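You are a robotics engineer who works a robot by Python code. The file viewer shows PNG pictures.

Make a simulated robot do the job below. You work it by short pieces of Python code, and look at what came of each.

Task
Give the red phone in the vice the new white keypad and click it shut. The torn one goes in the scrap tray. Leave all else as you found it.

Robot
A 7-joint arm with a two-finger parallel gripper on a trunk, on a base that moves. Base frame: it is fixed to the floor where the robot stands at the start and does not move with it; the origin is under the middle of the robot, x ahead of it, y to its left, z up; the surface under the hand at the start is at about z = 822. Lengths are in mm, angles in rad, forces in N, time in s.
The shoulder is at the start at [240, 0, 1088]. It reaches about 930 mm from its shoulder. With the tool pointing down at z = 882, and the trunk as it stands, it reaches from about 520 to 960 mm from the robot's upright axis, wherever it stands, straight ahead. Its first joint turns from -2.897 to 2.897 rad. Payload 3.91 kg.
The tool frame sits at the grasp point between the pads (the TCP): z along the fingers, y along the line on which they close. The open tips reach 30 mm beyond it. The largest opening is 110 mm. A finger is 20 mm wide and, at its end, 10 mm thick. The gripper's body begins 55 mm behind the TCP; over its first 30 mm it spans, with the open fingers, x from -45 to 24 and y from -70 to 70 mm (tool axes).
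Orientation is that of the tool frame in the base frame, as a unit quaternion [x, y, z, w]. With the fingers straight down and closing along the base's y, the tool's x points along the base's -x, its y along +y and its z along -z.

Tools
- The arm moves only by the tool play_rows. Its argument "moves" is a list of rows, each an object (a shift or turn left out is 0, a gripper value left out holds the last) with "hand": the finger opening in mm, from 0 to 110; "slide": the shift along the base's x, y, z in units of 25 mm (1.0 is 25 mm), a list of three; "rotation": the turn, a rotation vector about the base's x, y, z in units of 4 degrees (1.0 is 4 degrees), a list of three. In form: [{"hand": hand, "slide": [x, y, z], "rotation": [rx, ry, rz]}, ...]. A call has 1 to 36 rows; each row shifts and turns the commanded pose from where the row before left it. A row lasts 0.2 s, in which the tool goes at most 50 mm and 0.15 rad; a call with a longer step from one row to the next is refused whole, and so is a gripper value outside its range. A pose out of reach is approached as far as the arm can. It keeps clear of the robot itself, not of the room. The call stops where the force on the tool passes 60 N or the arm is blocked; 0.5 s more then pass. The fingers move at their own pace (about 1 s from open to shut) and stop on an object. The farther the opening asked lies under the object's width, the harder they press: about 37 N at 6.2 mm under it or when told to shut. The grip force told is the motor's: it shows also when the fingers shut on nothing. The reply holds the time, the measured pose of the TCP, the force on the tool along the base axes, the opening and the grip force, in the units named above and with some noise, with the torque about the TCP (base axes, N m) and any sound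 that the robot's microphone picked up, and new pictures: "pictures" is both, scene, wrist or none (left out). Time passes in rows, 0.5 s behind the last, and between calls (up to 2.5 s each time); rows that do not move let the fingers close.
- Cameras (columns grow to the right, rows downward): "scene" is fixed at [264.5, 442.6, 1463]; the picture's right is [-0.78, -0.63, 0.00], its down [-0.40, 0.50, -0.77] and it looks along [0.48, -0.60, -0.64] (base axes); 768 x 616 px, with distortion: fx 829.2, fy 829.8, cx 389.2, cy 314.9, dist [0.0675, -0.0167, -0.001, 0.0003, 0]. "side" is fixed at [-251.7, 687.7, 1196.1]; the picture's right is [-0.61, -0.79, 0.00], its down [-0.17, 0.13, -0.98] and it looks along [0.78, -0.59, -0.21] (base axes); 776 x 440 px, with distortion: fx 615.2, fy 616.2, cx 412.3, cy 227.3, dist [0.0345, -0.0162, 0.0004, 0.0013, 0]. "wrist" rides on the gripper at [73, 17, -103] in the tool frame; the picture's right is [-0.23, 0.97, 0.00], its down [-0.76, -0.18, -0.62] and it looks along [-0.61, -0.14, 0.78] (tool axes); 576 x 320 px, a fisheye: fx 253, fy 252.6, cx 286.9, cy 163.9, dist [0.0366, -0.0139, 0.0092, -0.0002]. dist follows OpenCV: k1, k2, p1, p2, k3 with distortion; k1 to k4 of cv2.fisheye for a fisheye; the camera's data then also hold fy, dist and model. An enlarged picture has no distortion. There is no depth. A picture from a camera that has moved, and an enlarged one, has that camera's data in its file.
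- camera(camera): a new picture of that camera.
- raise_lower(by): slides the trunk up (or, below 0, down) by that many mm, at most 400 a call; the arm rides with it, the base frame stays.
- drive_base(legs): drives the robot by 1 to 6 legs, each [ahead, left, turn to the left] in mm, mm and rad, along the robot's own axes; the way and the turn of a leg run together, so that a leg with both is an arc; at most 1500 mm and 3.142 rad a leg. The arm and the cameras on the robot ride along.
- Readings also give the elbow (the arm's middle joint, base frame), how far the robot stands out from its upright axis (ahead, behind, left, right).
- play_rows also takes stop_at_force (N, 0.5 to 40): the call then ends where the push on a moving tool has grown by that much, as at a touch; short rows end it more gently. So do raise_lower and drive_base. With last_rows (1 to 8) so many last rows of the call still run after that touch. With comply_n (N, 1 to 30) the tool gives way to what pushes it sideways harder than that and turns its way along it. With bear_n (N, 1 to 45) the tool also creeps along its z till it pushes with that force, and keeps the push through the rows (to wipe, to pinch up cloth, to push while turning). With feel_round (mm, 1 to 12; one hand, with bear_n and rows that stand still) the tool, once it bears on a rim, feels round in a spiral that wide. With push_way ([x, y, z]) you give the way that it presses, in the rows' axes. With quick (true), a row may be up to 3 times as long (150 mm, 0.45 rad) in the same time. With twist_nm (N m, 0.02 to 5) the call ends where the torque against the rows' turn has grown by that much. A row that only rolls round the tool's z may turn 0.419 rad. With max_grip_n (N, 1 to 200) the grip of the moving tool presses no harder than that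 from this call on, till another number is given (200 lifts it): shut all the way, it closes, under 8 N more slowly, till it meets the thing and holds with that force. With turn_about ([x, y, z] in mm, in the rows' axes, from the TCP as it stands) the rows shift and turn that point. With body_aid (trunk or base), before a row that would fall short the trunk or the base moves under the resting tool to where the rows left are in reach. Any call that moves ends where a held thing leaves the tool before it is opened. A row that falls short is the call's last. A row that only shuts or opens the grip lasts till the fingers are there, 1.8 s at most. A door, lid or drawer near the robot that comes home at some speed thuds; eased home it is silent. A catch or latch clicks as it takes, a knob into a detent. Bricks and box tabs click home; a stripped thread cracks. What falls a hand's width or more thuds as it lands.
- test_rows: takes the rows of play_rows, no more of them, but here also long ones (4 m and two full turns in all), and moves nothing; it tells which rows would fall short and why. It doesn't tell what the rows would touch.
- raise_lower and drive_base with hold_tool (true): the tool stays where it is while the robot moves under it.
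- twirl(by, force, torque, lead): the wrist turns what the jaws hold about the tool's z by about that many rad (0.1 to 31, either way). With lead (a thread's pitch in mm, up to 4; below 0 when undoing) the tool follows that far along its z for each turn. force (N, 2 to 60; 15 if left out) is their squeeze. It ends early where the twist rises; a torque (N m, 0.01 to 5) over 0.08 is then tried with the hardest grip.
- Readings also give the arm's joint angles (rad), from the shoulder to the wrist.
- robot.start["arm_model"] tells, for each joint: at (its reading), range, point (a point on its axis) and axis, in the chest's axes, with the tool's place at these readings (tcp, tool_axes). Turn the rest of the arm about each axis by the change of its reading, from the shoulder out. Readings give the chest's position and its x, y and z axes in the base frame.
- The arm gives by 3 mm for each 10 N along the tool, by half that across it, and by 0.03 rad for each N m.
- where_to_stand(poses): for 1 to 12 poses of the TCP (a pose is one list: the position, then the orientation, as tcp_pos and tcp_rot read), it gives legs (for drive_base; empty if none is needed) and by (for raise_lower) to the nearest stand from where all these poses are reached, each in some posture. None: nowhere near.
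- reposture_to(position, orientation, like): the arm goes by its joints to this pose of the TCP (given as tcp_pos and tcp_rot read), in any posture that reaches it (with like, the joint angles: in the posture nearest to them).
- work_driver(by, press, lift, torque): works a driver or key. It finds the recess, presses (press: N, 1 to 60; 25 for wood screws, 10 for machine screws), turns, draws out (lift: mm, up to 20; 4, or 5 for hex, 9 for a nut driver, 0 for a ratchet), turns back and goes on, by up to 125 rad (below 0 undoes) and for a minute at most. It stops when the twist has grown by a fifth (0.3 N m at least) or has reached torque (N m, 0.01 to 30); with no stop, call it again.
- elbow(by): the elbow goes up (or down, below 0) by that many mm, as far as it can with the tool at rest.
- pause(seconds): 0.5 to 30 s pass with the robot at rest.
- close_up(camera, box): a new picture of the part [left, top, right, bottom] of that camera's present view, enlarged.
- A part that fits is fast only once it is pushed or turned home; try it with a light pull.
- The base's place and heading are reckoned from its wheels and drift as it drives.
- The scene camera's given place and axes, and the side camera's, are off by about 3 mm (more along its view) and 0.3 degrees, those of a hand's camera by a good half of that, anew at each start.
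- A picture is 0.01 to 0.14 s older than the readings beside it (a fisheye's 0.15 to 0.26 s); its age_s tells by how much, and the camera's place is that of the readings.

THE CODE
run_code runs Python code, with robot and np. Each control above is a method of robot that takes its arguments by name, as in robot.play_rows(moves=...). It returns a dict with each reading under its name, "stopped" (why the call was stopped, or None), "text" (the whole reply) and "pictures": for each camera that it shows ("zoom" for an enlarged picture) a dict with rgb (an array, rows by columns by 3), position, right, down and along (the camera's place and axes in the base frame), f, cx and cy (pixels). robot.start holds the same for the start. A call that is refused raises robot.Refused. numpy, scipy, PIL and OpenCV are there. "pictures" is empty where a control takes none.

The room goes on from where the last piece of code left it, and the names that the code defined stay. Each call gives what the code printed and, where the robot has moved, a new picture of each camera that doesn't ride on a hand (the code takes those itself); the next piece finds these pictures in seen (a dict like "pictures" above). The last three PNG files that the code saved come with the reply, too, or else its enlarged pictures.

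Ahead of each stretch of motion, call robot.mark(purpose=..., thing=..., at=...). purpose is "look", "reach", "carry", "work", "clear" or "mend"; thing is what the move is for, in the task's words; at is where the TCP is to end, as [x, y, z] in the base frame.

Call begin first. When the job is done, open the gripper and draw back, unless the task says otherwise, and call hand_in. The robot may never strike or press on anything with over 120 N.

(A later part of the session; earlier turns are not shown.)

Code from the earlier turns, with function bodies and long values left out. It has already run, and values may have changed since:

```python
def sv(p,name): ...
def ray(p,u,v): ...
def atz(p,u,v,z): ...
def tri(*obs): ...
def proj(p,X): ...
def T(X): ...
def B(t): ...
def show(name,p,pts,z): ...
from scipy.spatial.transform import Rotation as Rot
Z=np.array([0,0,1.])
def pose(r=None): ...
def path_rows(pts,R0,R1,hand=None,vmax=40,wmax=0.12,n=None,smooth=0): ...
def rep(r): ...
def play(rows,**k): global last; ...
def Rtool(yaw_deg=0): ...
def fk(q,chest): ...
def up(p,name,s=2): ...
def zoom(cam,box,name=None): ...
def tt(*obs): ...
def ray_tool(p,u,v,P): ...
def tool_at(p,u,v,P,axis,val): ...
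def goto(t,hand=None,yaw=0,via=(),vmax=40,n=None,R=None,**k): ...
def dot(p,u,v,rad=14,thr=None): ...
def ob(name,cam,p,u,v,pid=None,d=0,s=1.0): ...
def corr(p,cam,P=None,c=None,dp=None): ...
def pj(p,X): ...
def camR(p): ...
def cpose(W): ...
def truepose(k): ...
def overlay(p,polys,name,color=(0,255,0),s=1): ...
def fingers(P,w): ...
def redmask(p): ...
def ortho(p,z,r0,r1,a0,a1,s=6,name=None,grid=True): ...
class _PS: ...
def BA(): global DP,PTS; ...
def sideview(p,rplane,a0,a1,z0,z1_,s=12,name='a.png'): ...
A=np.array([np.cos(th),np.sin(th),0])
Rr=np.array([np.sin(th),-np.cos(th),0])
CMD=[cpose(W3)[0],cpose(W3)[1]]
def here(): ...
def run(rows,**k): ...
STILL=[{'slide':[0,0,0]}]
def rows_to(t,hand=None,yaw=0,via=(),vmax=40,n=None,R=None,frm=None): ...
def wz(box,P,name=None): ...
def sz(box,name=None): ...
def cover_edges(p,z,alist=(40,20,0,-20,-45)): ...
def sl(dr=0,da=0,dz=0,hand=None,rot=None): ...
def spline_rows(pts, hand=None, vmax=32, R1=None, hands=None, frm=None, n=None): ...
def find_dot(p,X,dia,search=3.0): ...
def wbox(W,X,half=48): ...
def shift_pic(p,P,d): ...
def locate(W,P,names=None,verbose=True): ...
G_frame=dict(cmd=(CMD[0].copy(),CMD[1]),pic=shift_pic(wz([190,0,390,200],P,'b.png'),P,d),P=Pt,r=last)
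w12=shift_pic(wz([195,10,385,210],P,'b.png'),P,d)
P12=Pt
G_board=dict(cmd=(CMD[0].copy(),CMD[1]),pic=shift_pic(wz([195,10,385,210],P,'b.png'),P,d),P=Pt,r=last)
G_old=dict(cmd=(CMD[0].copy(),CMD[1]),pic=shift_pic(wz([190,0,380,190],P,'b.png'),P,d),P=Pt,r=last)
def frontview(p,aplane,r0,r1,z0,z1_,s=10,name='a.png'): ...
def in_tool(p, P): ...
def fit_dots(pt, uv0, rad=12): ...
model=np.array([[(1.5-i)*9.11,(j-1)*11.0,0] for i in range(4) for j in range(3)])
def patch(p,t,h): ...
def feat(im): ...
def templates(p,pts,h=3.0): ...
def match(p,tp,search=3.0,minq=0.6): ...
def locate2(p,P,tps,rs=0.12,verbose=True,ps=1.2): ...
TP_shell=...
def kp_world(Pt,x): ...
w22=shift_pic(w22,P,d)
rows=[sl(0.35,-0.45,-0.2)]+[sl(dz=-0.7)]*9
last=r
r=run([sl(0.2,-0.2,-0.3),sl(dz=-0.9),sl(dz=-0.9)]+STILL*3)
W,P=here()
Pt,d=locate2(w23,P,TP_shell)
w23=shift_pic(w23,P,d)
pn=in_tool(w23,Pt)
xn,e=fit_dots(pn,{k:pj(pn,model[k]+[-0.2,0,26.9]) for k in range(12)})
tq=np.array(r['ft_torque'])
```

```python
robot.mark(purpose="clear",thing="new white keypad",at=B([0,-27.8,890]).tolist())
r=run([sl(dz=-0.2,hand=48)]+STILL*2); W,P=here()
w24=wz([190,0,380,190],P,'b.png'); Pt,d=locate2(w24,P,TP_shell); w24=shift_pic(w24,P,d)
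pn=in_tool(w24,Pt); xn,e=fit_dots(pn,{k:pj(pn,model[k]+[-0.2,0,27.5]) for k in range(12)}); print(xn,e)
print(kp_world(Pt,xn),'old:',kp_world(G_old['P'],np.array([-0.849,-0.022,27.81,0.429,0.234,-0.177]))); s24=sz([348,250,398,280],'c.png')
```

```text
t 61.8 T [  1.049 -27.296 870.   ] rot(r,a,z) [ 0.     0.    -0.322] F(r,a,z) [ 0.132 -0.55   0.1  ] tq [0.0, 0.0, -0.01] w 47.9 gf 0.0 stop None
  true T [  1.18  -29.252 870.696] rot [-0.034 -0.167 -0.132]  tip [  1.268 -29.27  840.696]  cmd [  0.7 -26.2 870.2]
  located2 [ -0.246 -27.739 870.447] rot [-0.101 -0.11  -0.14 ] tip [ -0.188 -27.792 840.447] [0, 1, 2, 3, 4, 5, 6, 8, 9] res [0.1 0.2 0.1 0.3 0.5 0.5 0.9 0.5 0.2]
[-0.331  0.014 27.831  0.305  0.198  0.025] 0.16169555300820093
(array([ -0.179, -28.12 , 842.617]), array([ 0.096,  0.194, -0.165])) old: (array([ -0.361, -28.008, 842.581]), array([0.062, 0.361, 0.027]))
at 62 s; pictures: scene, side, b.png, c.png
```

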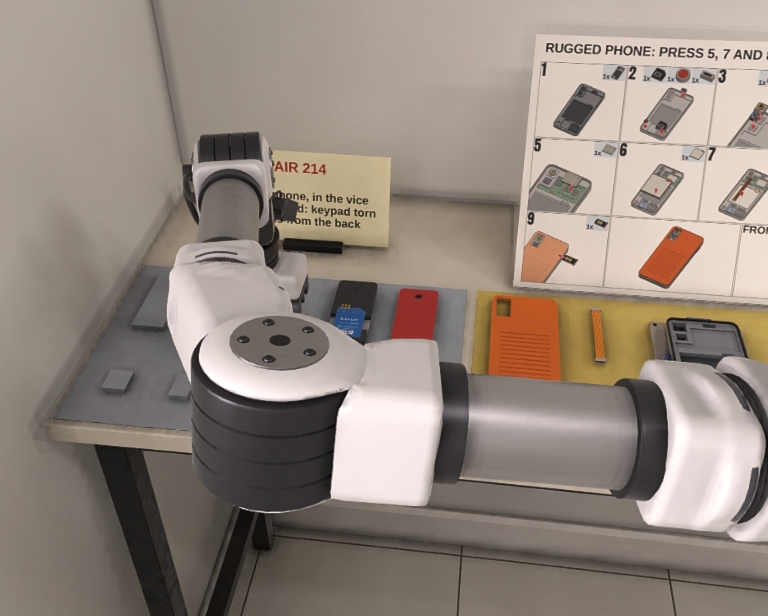

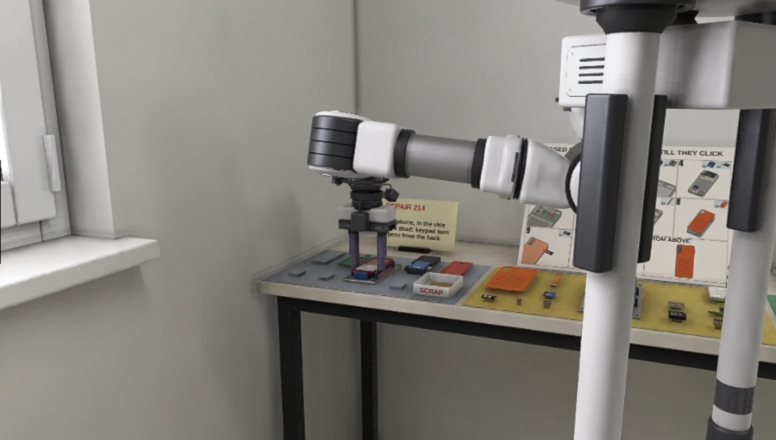

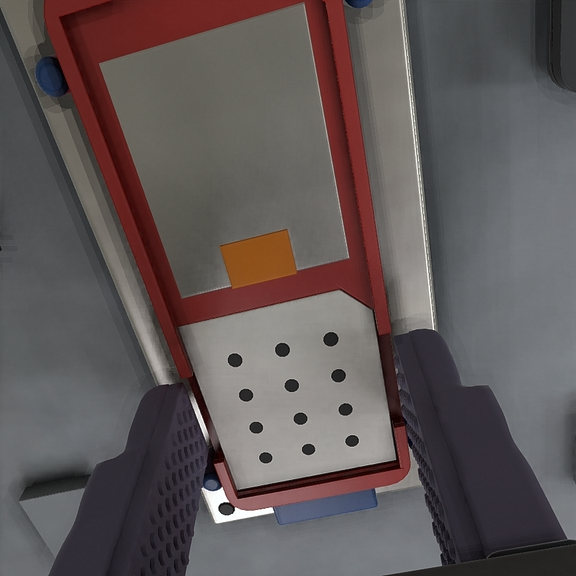

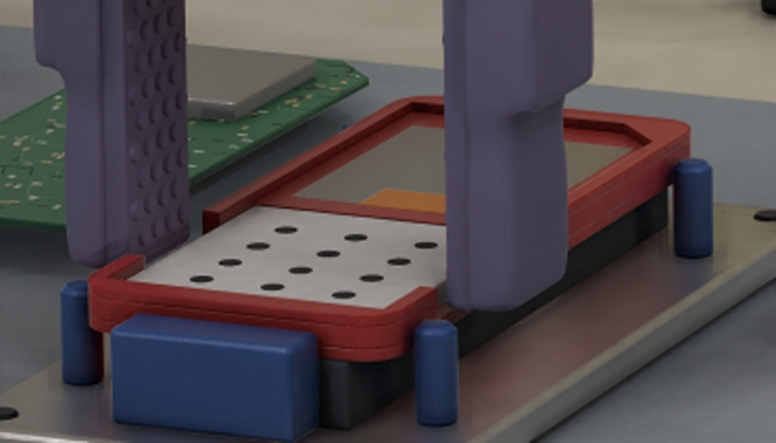

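```python
up_rows=path_rows([CMD[0],B([0.7,-26.2,879])],CMD[1],CMD[1],n=2)
rows=spline_rows([[0.7,-26.2,900],[-76.6,91.2,893],[-76.6,91.2,864]],vmax=28,frm=(B([0.7,-26.2,879]),CMD[1]))
for i,row in enumerate(rows):
    if i>=2: row['hand']=33.
robot.mark(purpose="reach",thing="circuit board of the red phone",at=B([-77.4,89.6,859.8]).tolist())
r=run(up_rows+rows+STILL*2); W,P=here()
def virt(p,P,off):
    o=off[0]*Rr+off[1]*A+off[2]*Z; q=dict(p); q['position']=p['position']-o; return q,(P[0]-o,P[1])
ortho(G_board['pic'],844.2,-35,35,-55,75,7,'a.png')
TP_board=templates(G_board['pic'],[(-13,45,844.2),(1,45,844.2),(17,44,844.2),(-9,7,844.2),(1,7,844.2),(6,0,844.2),(-2,-6,844.2),(9,-12,844.2),(-3,-16,844.2),(5,-26,844.2),(-3,-31,844.2)],3.0)
w25=wz([195,10,385,210],P,'b.png')
q,Pv=virt(w25,P,(-77.7,68.1,-15)); Pb,d=locate2(q,Pv,TP_board,rs=0.3)
print('grip was',T(G_board['P'][0]))
Pt,d=locate(W,P); s25=sz([330,240,385,275],'c.png')
```

```text
t 64.7 T [-76.612  89.61  865.   ] rot(r,a,z) [ 0.     0.    -0.322] F(r,a,z) [0.071 0.308 0.5  ] tq [-0.04, 0.0, 0.0] w 32.7 gf 0.0 stop None
  true T [-75.313  90.127 864.413] rot [ 0.053 -0.064 -0.177]  tip [-75.279  90.155 834.413]  cmd [-76.6  91.2 864. ]
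  located2 [  1.177  21.464 878.15 ] rot [-0.029  0.076 -0.189] tip [  1.137  21.449 848.15 ] [0, 1, 2, 3, 4, 5, 6, 8, 9, 10] res [0.4 0.1 0.3 0.7 0.1 0.2 0.2 0.1 0.1 0.2]
grip was [  0.271  21.543 874.517]
  located [-76.604  89.564 864.107] rot [ 0.052 -0.084 -0.241] tip [-76.56   89.591 834.107] ['sBL', 'sBR'] maxres 0.49679791591995354
at 65 s; pictures: scene, side, a.png, b.png, c.png
```

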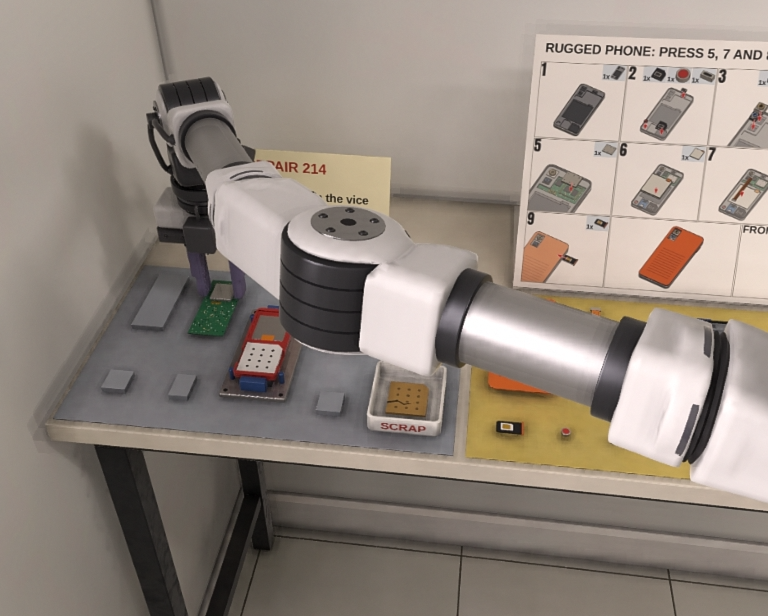

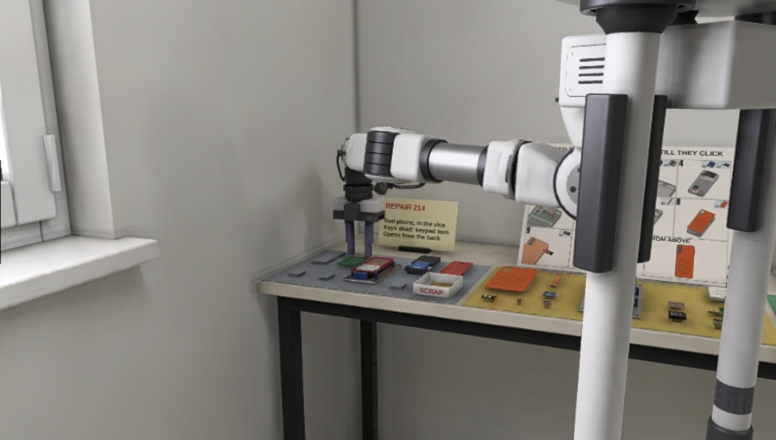

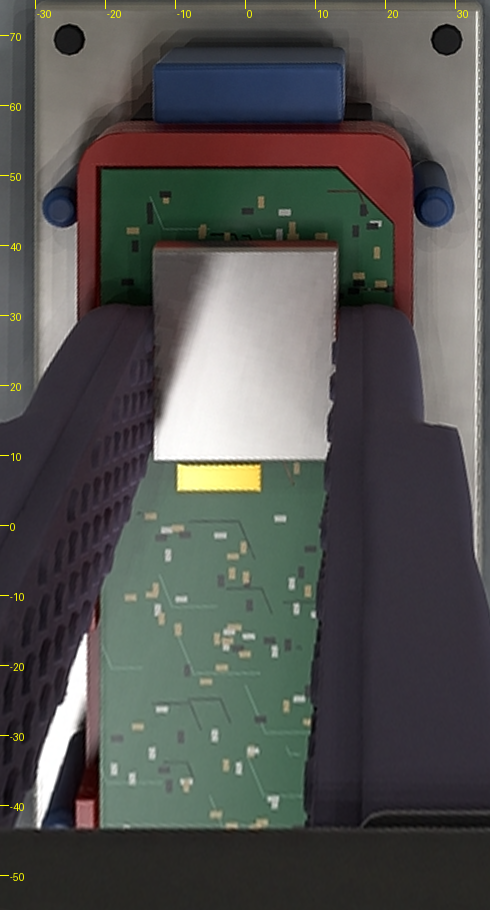

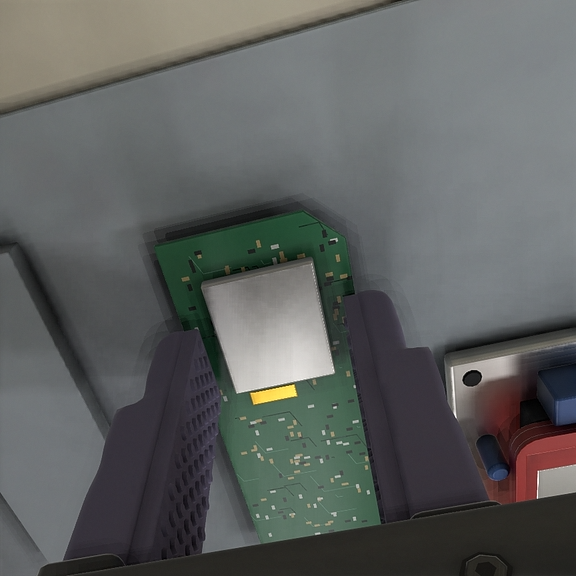

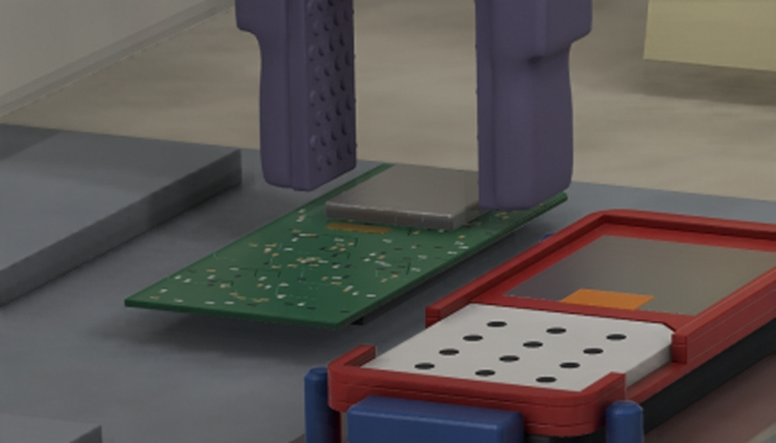

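```python
r=run([sl(-0.6,0,-2.3),sl(-0.3,0,-1.2)]+STILL*2); W,P=here()
w25=wz([195,10,385,210],P); q,Pv=virt(w25,P,(-77.7,68.1,-15)); Pb,d=locate2(q,Pv,TP_board,rs=0.3)
if 874.1<Pb[0][2]<875.0:
    r=run([sl(hand=17)]+STILL*3); W,P=here()
    w25=wz([195,10,385,210],P,'b.png'); q,Pv=virt(w25,P,(-77.7,68.1,-15)); Pb,d=locate2(q,Pv,TP_board,rs=1.0)
s25=sz([330,240,385,275],'c.png')
```

```text
t 65.6 T [-77.404  89.274 860.3  ] rot(r,a,z) [ 0.056 -0.1   -0.322] F(r,a,z) [-0.014  0.36  -0.1  ] tq [-0.03, 0.01, 0.04] w 32.7 gf 0.1 stop None
  true T [-78.307  89.403 860.599] rot [-0.022 -0.1   -0.178]  tip [-78.255  89.392 830.599]  cmd [-77.5  91.2 860.5]
  located2 [ -0.524  22.23  875.133] rot [-0.011  0.069 -0.215] tip [ -0.56   22.224 845.133] [0, 1, 2, 3, 4, 5, 6, 8, 9, 10] res [0.3 0.2 0.4 1.2 0.2 0.2 0.1 0.1 0.1 0.2]
at 66 s; pictures: scene, side, c.png
```

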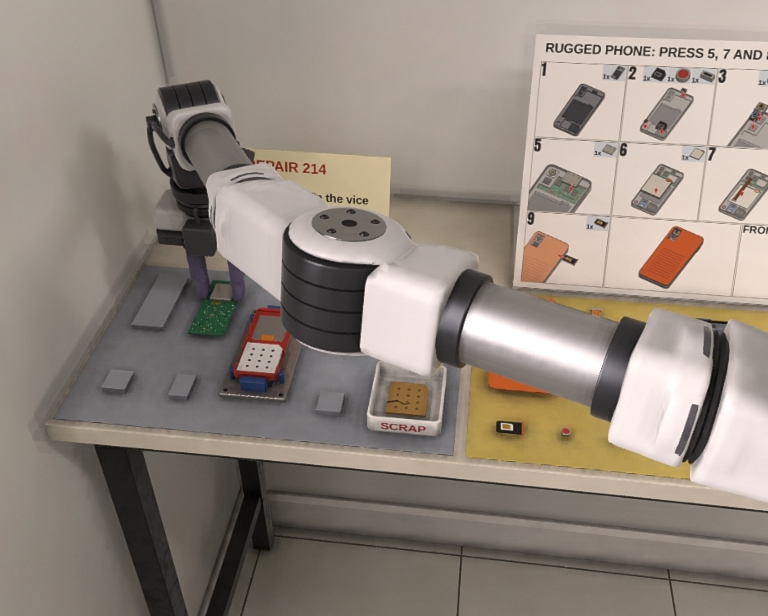

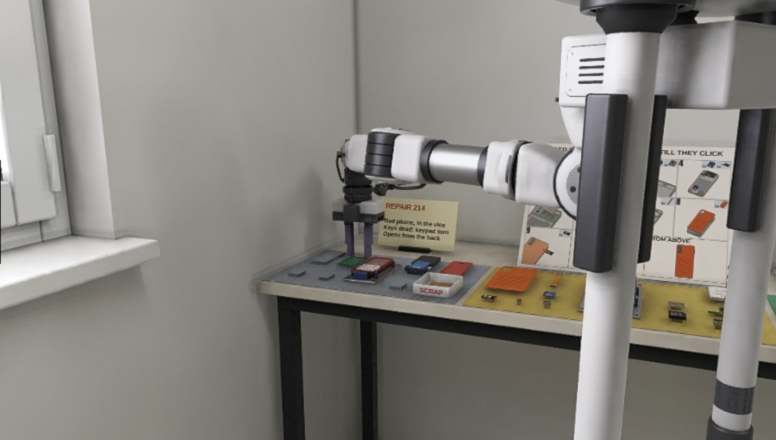

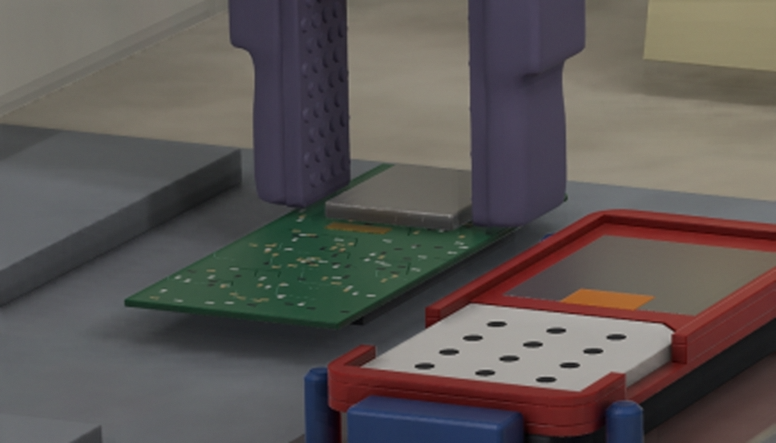

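```python
r=run([sl(0.55,-0.2,-0.55,hand=29.5),sl(hand=17)]+STILL*3); W,P=here()
w25=wz([195,10,385,210],P,'b.png'); q,Pv=virt(w25,P,(-77.7,68.1,-15)); Pb,d=locate2(q,Pv,TP_board,rs=1.0)
s25=sz([330,240,385,275],'c.png')
```

```text
t 67.0 T [-76.475  89.643 861.7  ] rot(r,a,z) [ 0.056 -0.1   -0.322] F(r,a,z) [ 0.008 -0.943  0.2  ] tq [0.0, -0.02, 0.01] w 24.9 gf 29.7 stop None
  true T [-76.754  90.243 860.977] rot [-0.009 -0.122 -0.207]  tip [-76.69   90.238 830.977]  cmd [-76.95  91.   859.95]
  located2 [  0.265  21.662 874.828] rot [ 0.099 -0.089 -0.408] tip [  0.311  21.714 844.828] [0, 1, 2, 3, 4, 5, 6, 7, 8, 9, 10] res [0.3 0.2 0.1 1.1 0.2 0.2 0.1 0.6 0.1 0.1 0.1]
at 67 s; pictures: scene, side, b.png, c.png
```

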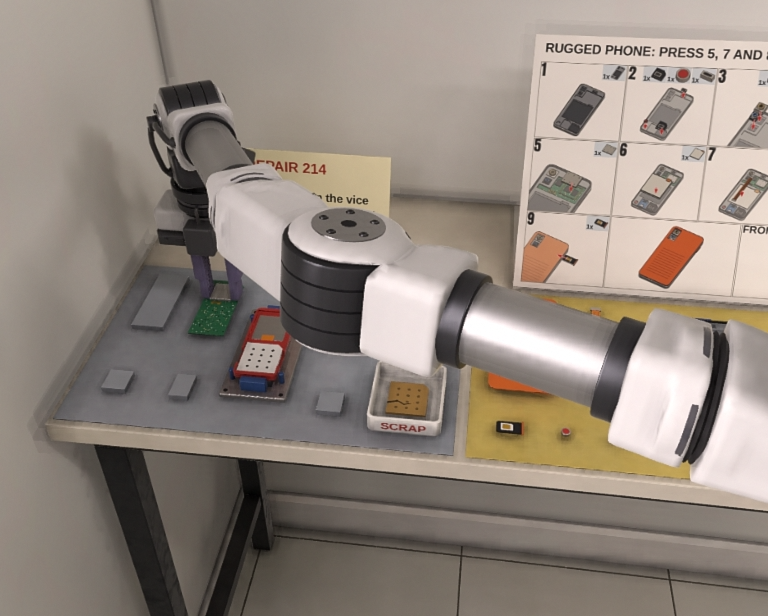

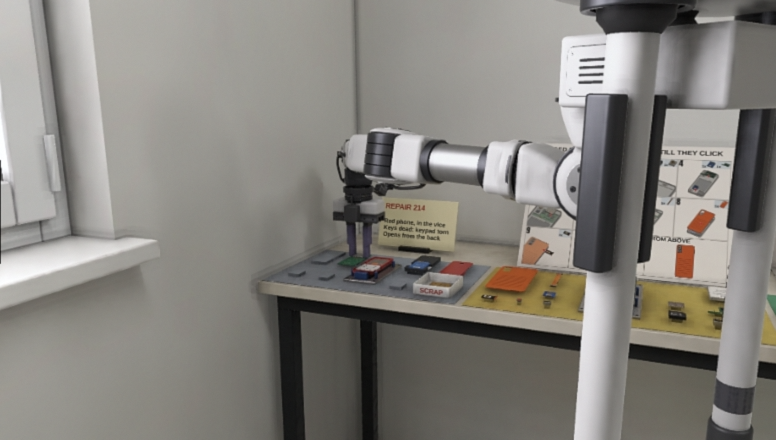

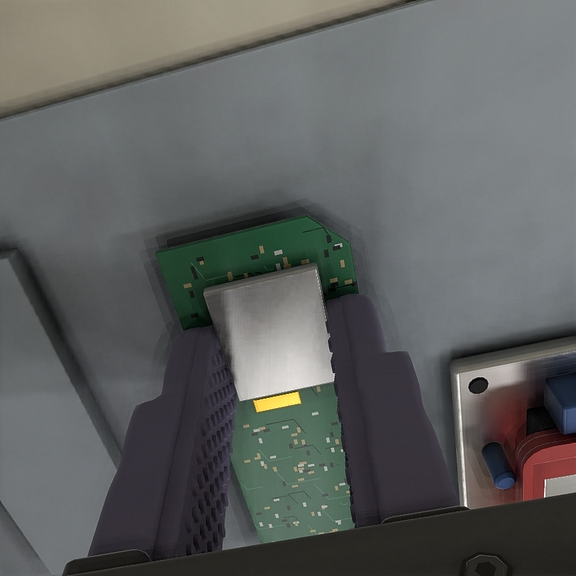

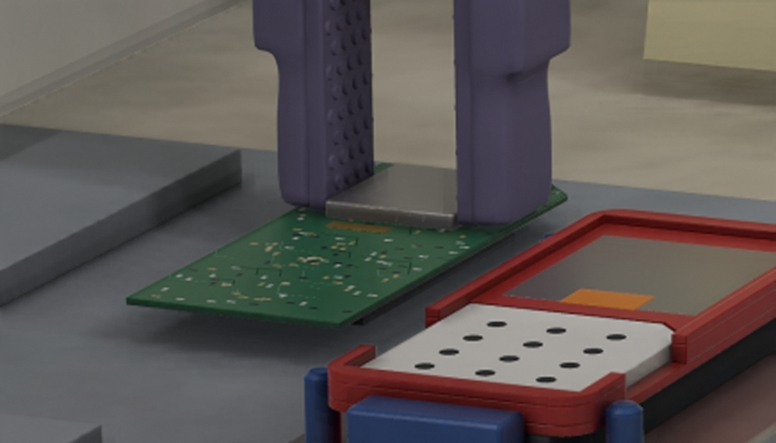

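```python
TP_vice=templates(G_board['pic'],[(-30.1,66.6,827.8),(30.2,66.3,827.8),(-26.5,45,843),(26.5,45,843),(-13,64,842),(13,64,842)],3.2)
def relpose(p,P,tpw,tpp,off):
    Pw,dw=locate2(p,P,tpw); q,Pv=virt(shift_pic(p,P,dw),Pw,off); Pb,db=locate2(q,Pv,tpp,rs=1.0)
    # part pose in the map: X_now = Pw * Pb^-1 * X_ref
    Rm=Pw[1]*Pb[1].inv(); f=lambda t:T(Pw[0]+Rm.apply(B(t)-Pb[0]))-np.array(t)
    e=np.degrees(Rm.as_rotvec()); return f,np.array([e@Rr,e@A,e[2]]),Pw
f,e,_=relpose(w12,P12,TP_vice,TP_board,(0,0,0)); print('board before gripping',f([0,50,844]),f([0,0,844]),f([0,-50,844]),e)
robot.mark(purpose="carry",thing="circuit board of the red phone",at=B([0.3,21.6,874.8]).tolist())
rows=spline_rows([[-76.95,91,898],[1.0,23.2,895],[1.0,23.2,879.3]],vmax=22)
r=run(rows+STILL*2); W,P=here()
w26=wz([195,10,385,210],P,'b.png'); f,e,Pt=relpose(w26,P,TP_vice,TP_board,(0,0,4.5)); print(f([0,50,844]),f([0,0,844]),f([0,-50,844]),e)
s26=sz([348,245,402,280],'c.png')
```

```text
located2 [ -0.17   14.257 897.93 ] rot [-0.153 -0.106 -0.251] tip [ -0.115  14.176 867.93 ] [0, 1, 2, 3, 4, 5] res [2.  1.1 0.9 1.8 0.2 0.3]
  located2 [  0.488  13.87  898.098] rot [-0.086  0.265 -0.265] tip [  0.349  13.825 868.098] [0, 1, 2, 3, 4, 5, 6, 8, 9, 10] res [0.1 0.1 0.1 0.7 0.6 0.1 0.2 0.1 0.2 0.1]
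board before gripping [-0.318  0.322 -0.213] [-0.305  0.322 -0.153] [-0.292  0.322 -0.093] [-0.068 -0.371  0.015]
t 69.5 T [ -0.019  21.679 880.5  ] rot(r,a,z) [ 0.056 -0.1   -0.322] F(r,a,z) [-0.399 -0.459 -0.1  ] tq [-0.02, 0.02, 0.01] w 24.9 gf 30.0 stop None
  true T [  0.537  21.79  879.932] rot [ 0.033 -0.09  -0.242]  tip [  0.584  21.807 849.932]  cmd [  1.   23.2 879.3]
  located2 [  0.194  21.713 879.486] rot [-0.006 -0.043 -0.184] tip [  0.216  21.71  849.486] [0, 1, 2, 3, 4, 5] res [0.4 0.3 0.2 0.4 0.3 0.3]
  located2 [  0.228  21.6   874.67 ] rot [ 0.033 -0.102 -0.379] tip [  0.282  21.617 844.67 ] [0, 1, 2, 3, 4, 5, 6, 7, 8, 9, 10] res [0.1 0.1 0.2 0.  0.1 0.1 0.  0.6 0.2 0.1 0. ]
[-0.163  0.091  4.797] [0.008 0.091 4.831] [0.178 0.091 4.864] [-0.039  0.06   0.196]
at 70 s; pictures: scene, side, b.png, c.png
```

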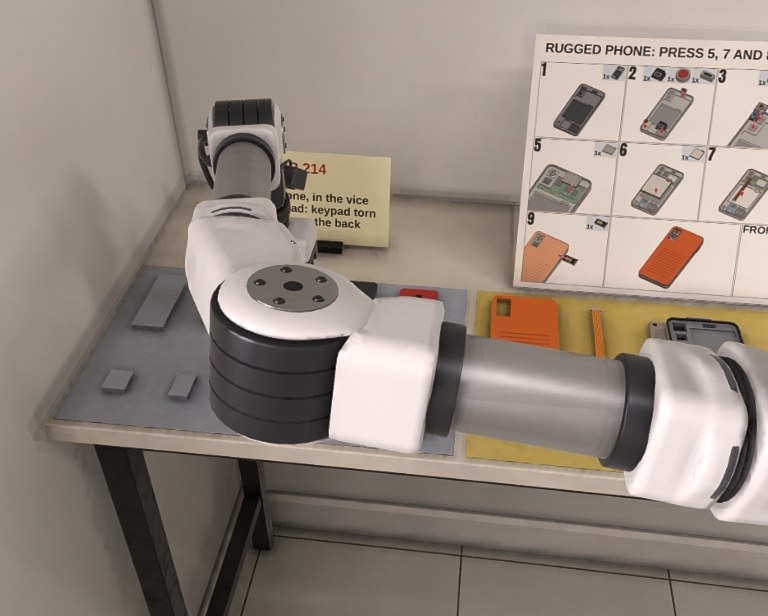

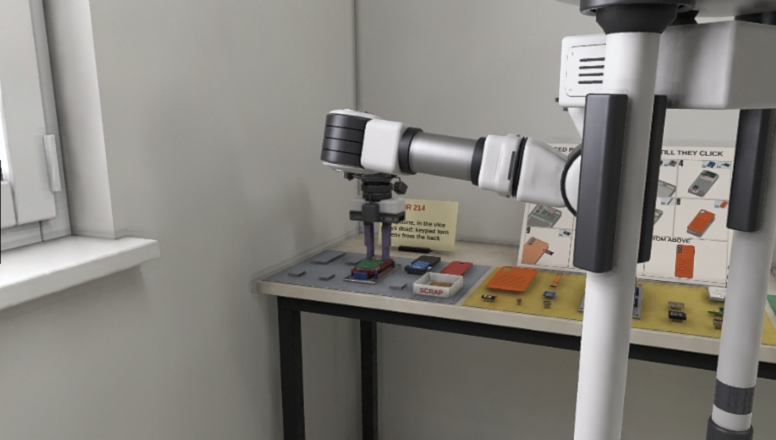

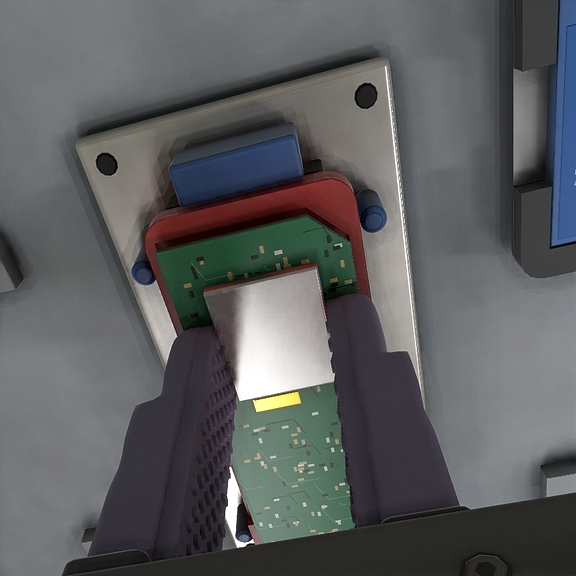

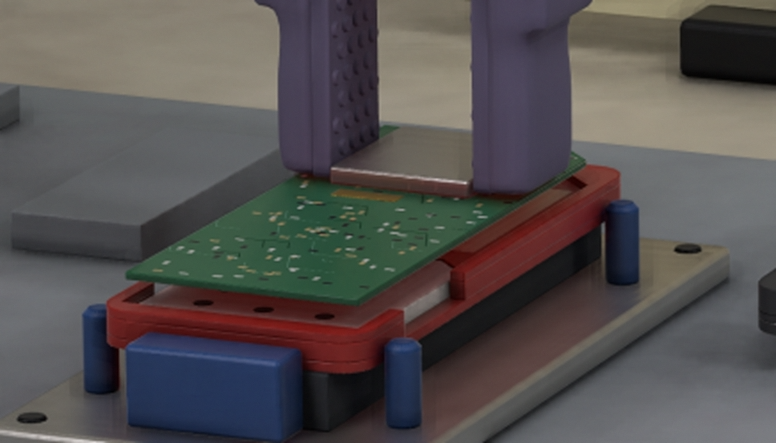

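```python
robot.mark(purpose="work",thing="circuit board of the red phone",at=B([0.1,21.7,874.7]).tolist())
r=run([sl(-0.1,0.05,-1.6,rot=(0,0,-0.2)),sl(dz=-1.2),sl(dz=-0.8),sl(dz=-0.7),sl(dz=-0.6)]+STILL*3); W,P=here()
w26=wz([195,10,385,210],P,'b.png'); f,e,Pt=relpose(w26,P,TP_vice,TP_board,(0,0,0.3)); print(f([0,50,844]),f([0,0,844]),f([0,-50,844]),e)
s26=sz([348,250,398,280],'c.png')
```

```text
t 71.2 T [  1.109  21.223 875.1  ] rot(r,a,z) [ 0.056 -0.1   -0.322] F(r,a,z) [-0.597  0.366 -0.1  ] tq [0.04, 0.05, 0.01] w 24.9 gf 30.1 stop None
  true T [ -0.644  21.305 873.919] rot [ 0.016 -0.211 -0.287]  tip [ -0.533  21.313 843.919]  cmd [  0.9   23.25 874.4 ]
  located2 [ -0.355  21.627 874.795] rot [ 0.007 -0.132 -0.208] tip [ -0.285  21.631 844.795] [0, 1, 2, 3, 4, 5] res [0.4 0.2 0.1 0.3 0.1 0.4]
  located2 [  0.2    21.603 874.667] rot [ 0.022 -0.163 -0.359] tip [  0.286  21.614 844.667] [0, 1, 2, 3, 4, 5, 6, 7, 8, 9, 10] res [0.1 0.2 0.2 0.1 0.1 0.1 0.  0.6 0.2 0.1 0.1]
[-0.646  0.015  0.121] [-0.514  0.016  0.134] [-0.382  0.016  0.148] [-0.015  0.03   0.151]
at 71 s; pictures: scene, side, b.png, c.png
```

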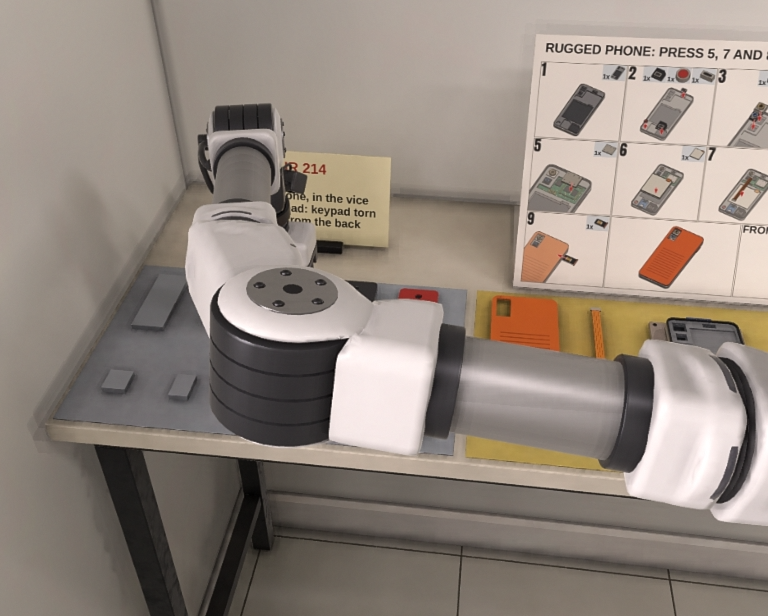

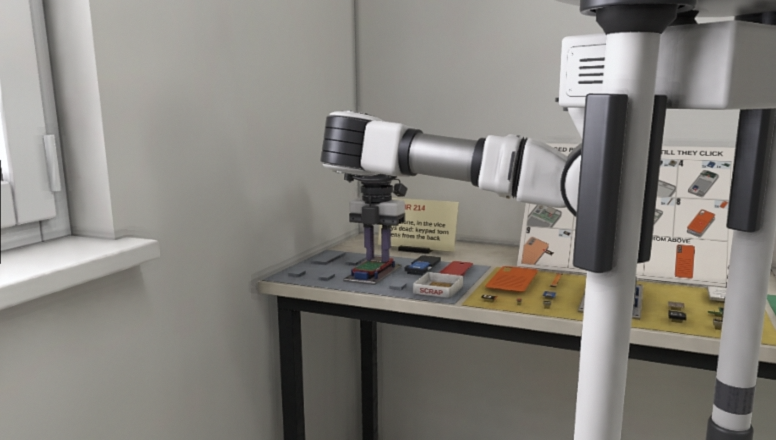

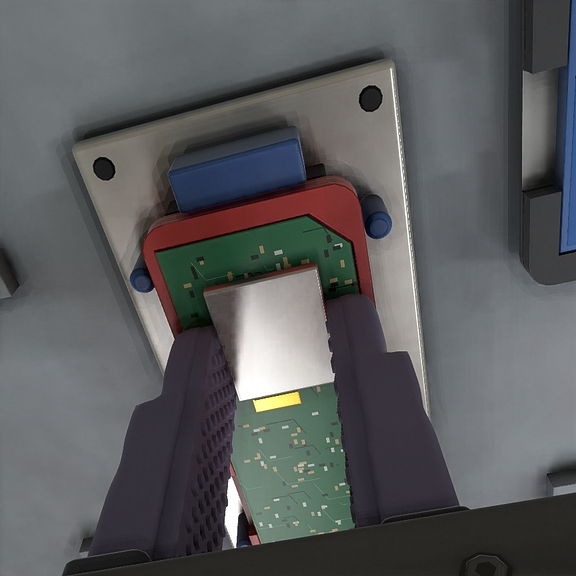

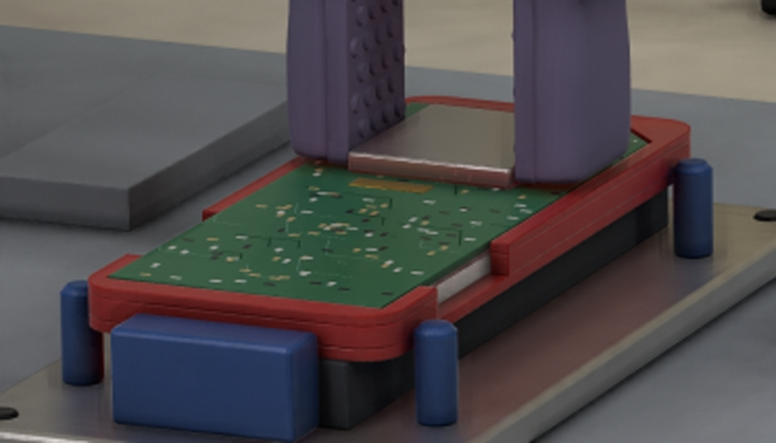

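```python
robot.mark(purpose="clear",thing="circuit board of the red phone",at=B([0,21.7,890]).tolist())
r=run([sl(hand=33)]+STILL)
rows=spline_rows([[0.9,23.25,900],[85.9,78.3,896],[85.9,78.3,876]],vmax=24)
for i,row in enumerate(rows):
    if i>=1: row['hand']=57.
rows+=path_rows([B([85.9,78.3,876]),B([85.9,78.3,862.5])],CMD[1],CMD[1],n=3)
robot.mark(purpose="reach",thing="inner frame with battery",at=B([85.3,77,861]).tolist())
r=run(rows+STILL*2); W,P=here()
ortho(G_frame['pic'],852.4,-35,35,-62,75,7,'a.png')
TP_frame=templates(G_frame['pic'],[(0,42,852.4),(-12,7,852.4),(-4,7,852.4),(-21,53,852.4),(21,53,852.4),(14,2,852.4),(-17,4,852.4),(-16,-48,852.4),(16,-48,852.4),(0,-41,852.4),(-6,-18,852.4),(6,-18,852.4)],3.5)
w27=wz([190,0,390,200],P,'b.png')
q,Pv=virt(w27,P,(85.2,75.0,-16)); Pb,d=locate2(q,Pv,TP_frame,rs=0.3); print('grip was',T(G_frame['P'][0]))
s27=sz([348,250,398,280],'c.png')
```

```text
t 72.2 T [  1.123  20.863 875.2  ] rot(r,a,z) [ 0.056 -0.1   -0.322] F(r,a,z) [-0.085  0.052 -0.1  ] tq [-0.01, 0.04, 0.0] w 32.9 gf 0.0 stop None
t 75.1 T [ 86.445  77.416 862.7  ] rot(r,a,z) [ 0.056 -0.1   -0.322] F(r,a,z) [-0.28  -0.649  0.3  ] tq [0.0, -0.02, -0.01] w 56.8 gf 0.1 stop None
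  true T [ 86.226  77.956 861.786] rot [-0.012 -0.103 -0.199]  tip [ 86.28   77.95  831.786]  cmd [ 85.9  78.3 862.5]
  located2 [  0.959   2.824 878.628] rot [-0.009 -0.123 -0.231] tip [  1.024   2.819 848.628] [0, 1, 2, 3, 4, 5, 6, 7, 8, 9, 10, 11] res [0.1 0.1 0.3 0.4 0.2 0.1 0.1 0.1 0.2 0.3 0.  0.1]
grip was [  0.055   1.984 877.005]
at 75 s; pictures: scene, side, a.png, b.png, c.png
```

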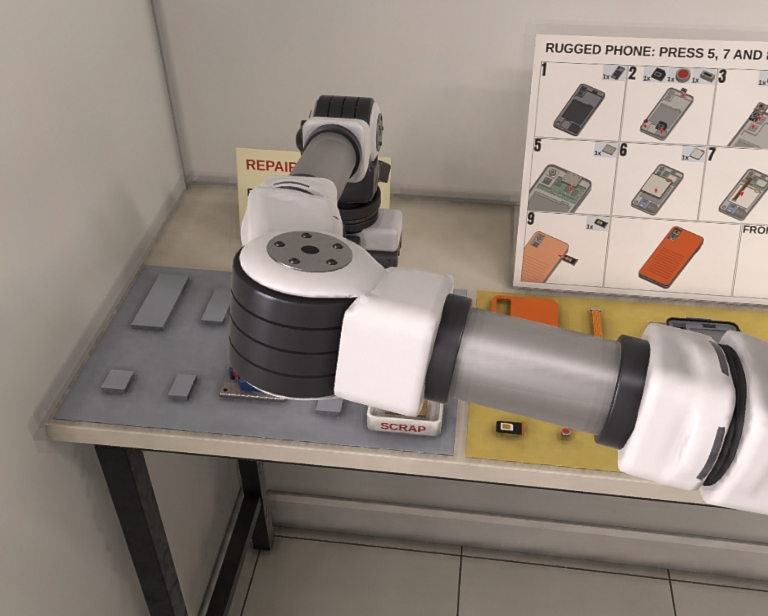

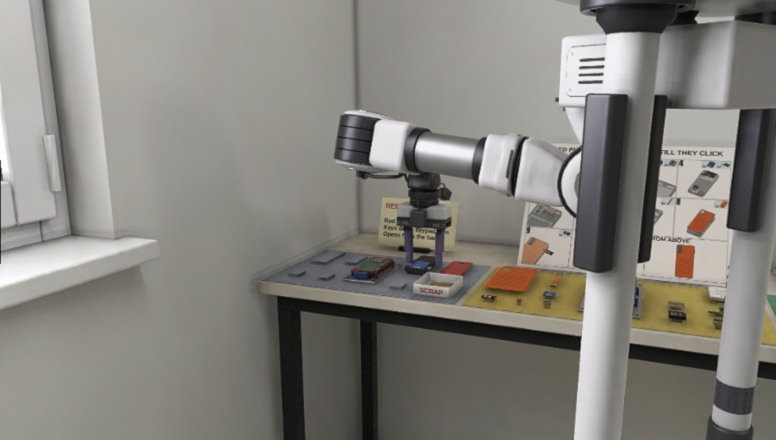

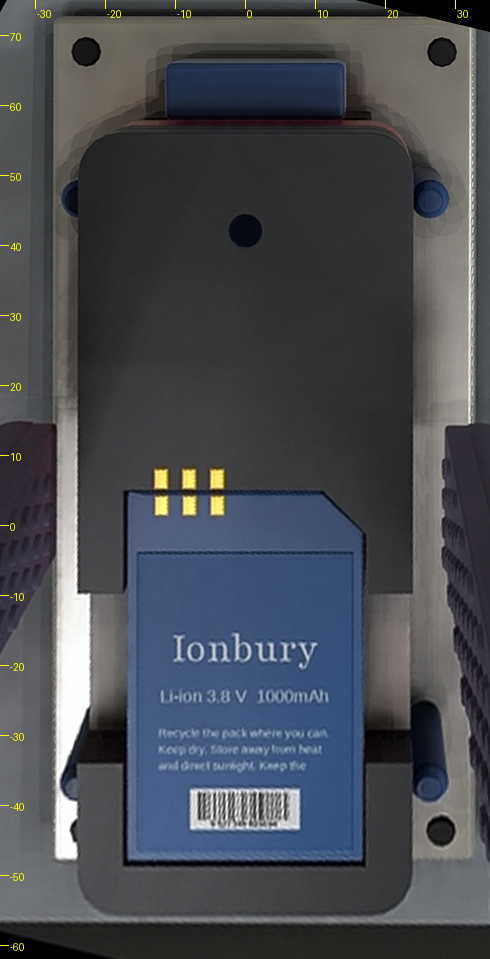

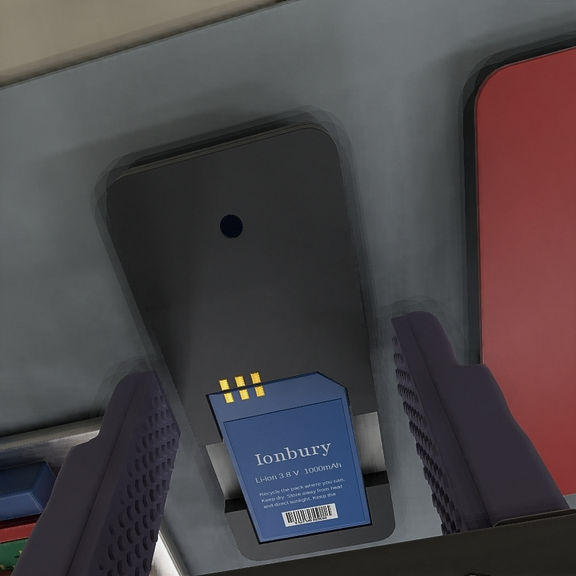

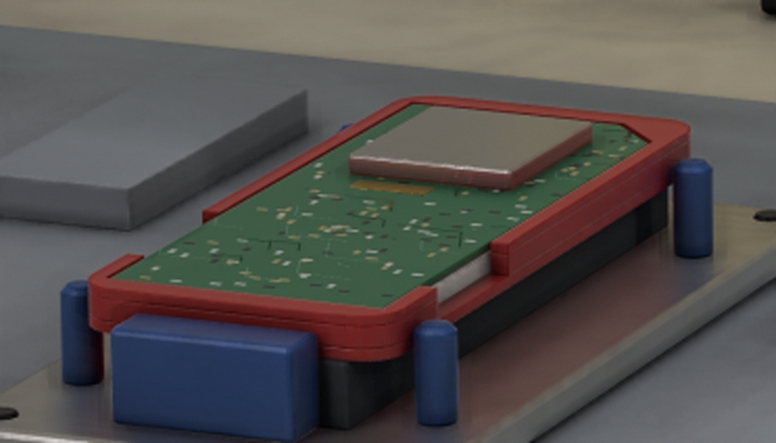

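```python
r=run([sl(-0.6,-0.6,-1.8,hand=52),sl(hand=38)]+STILL*2)
if 45<last['grip_width']<49:
    TP_vice2=templates(G_frame['pic'],[(-30.1,66.6,827.8),(30.2,66.3,827.8),(26.5,45,843),(-13,64,842),(13,64,842),(30.1,-66.4,827.8),(26.5,-45,843)],3.2)
    robot.mark(purpose="carry",thing="inner frame with battery",at=B([0,2,877]).tolist())
    rows=spline_rows([[85.3,77.7,902],[0.8,3.7,899],[0.8,3.7,882]],vmax=22)
    r=run(rows+STILL*2); W,P=here()
    w28=wz([190,0,390,200],P,'b.png'); f,e,Pt=relpose(w28,P,TP_vice2,TP_frame,(0,0,5)); print(f([0,50,844]),f([0,0,844]),f([0,-50,844]),e)
    s28=sz([348,245,402,280],'c.png')
```

```text
t 76.4 T [ 84.913  76.83  860.3  ] rot(r,a,z) [ 0.056 -0.1   -0.322] F(r,a,z) [0.773 0.113 0.2  ] tq [0.01, -0.01, -0.02] w 47.3 gf 34.2 stop None
t 79.1 T [  0.486   0.494 883.1  ] rot(r,a,z) [ 0.056 -0.1   -0.322] F(r,a,z) [ 0.071  0.308 -0.2  ] tq [-0.07, 0.01, 0.01] w 47.0 gf 34.2 stop None
  true T [  1.367   0.978 882.798] rot [-0.093 -0.076 -0.253]  tip [  1.407   0.929 852.798]  cmd [  0.8   3.7 882. ]
  located2 [  0.153   1.202 883.686] rot [-0.104 -0.071 -0.229] tip [  0.19    1.148 853.686] [0, 1, 3, 4] res [0.2 0.2 0.  0.3]
  located2 [ -0.09    1.668 876.091] rot [-0.014 -0.095 -0.242] tip [ -0.04    1.661 846.091] [0, 1, 2, 3, 4, 5, 6, 7, 8, 9, 10, 11] res [0.1 0.1 0.  0.3 0.3 0.2 0.2 0.1 0.1 0.2 0.1 0.1]
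[ 0.217 -0.516  7.518] [ 0.229 -0.516  7.597] [ 0.241 -0.516  7.676] [-0.09   0.025  0.014]
at 79 s; pictures: scene, side, b.png, c.png
```

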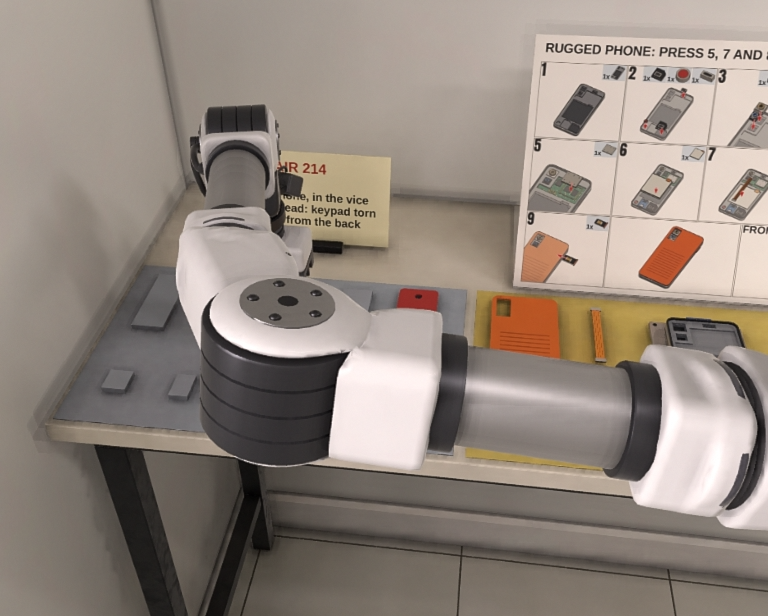

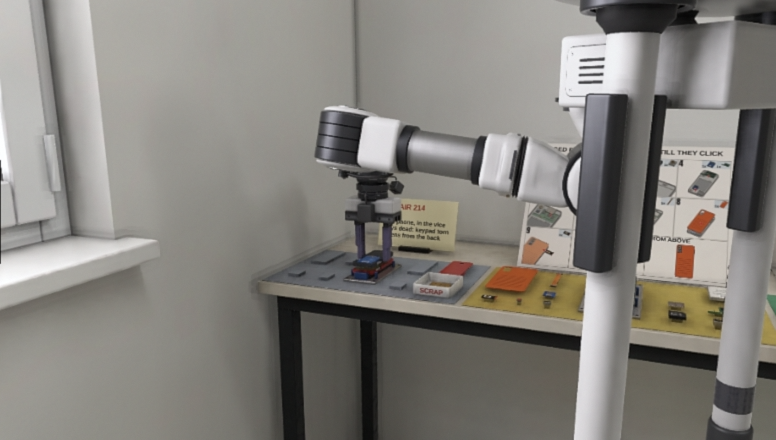

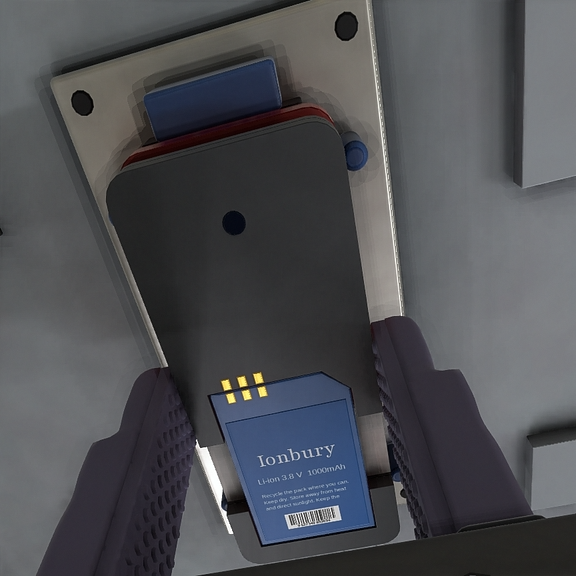

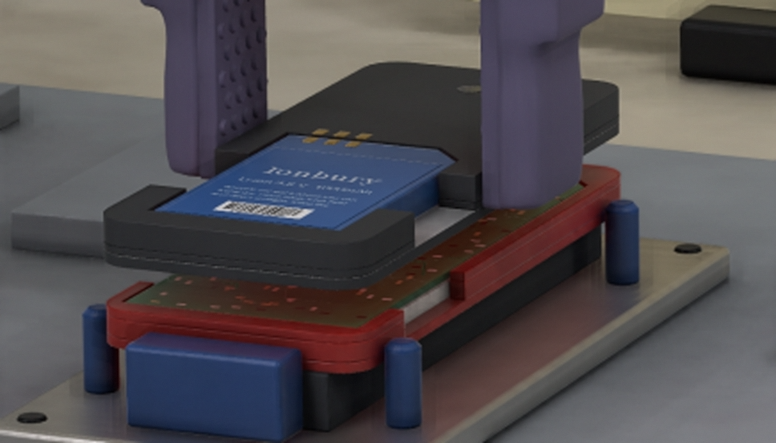

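```python
robot.mark(purpose="work",thing="inner frame with battery",at=B([0,1.7,876]).tolist())
r=run([sl(-0.05,0.35,-2.2),sl(dz=-1.8),sl(dz=-1.3),sl(dz=-0.7)]+STILL*2); W,P=here()
w28=wz([190,0,390,200],P,'b.png'); f,e,Pt=relpose(w28,P,TP_vice2,TP_frame,(0,0,1)); print(f([0,50,844]),f([0,0,844]),f([0,-50,844]),e)
s28=sz([348,245,402,280],'c.png')
```

```text
t 80.4 T [  0.838   1.451 876.7  ] rot(r,a,z) [ 0.     0.    -0.322] F(r,a,z) [ 0.355 -0.569  0.1  ] tq [0.01, 0.04, 0.02] w 47.0 gf 34.0 stop None
  true T [  0.781  -0.269 876.935] rot [-0.121 -0.071 -0.307]  tip [  0.817  -0.333 846.935]  cmd [  0.75   4.05 876.  ]
  located2 [  0.418   1.842 877.307] rot [-0.095 -0.071 -0.249] tip [  0.455   1.792 847.307] [0, 1, 3, 4] res [0.1 0.2 0.1 0.2]
  located2 [ -0.076   1.691 876.114] rot [-0.017 -0.09  -0.245] tip [ -0.029   1.681 846.114] [0, 1, 2, 3, 4, 5, 6, 7, 8, 9, 10, 11] res [0.2 0.  0.1 0.1 0.4 0.3 0.1 0.1 0.  0.1 0.1 0.2]
[0.486 0.108 1.128] [0.483 0.108 1.196] [0.48  0.108 1.263] [-0.078  0.02  -0.004]
at 80 s; pictures: scene, side, b.png, c.png
```

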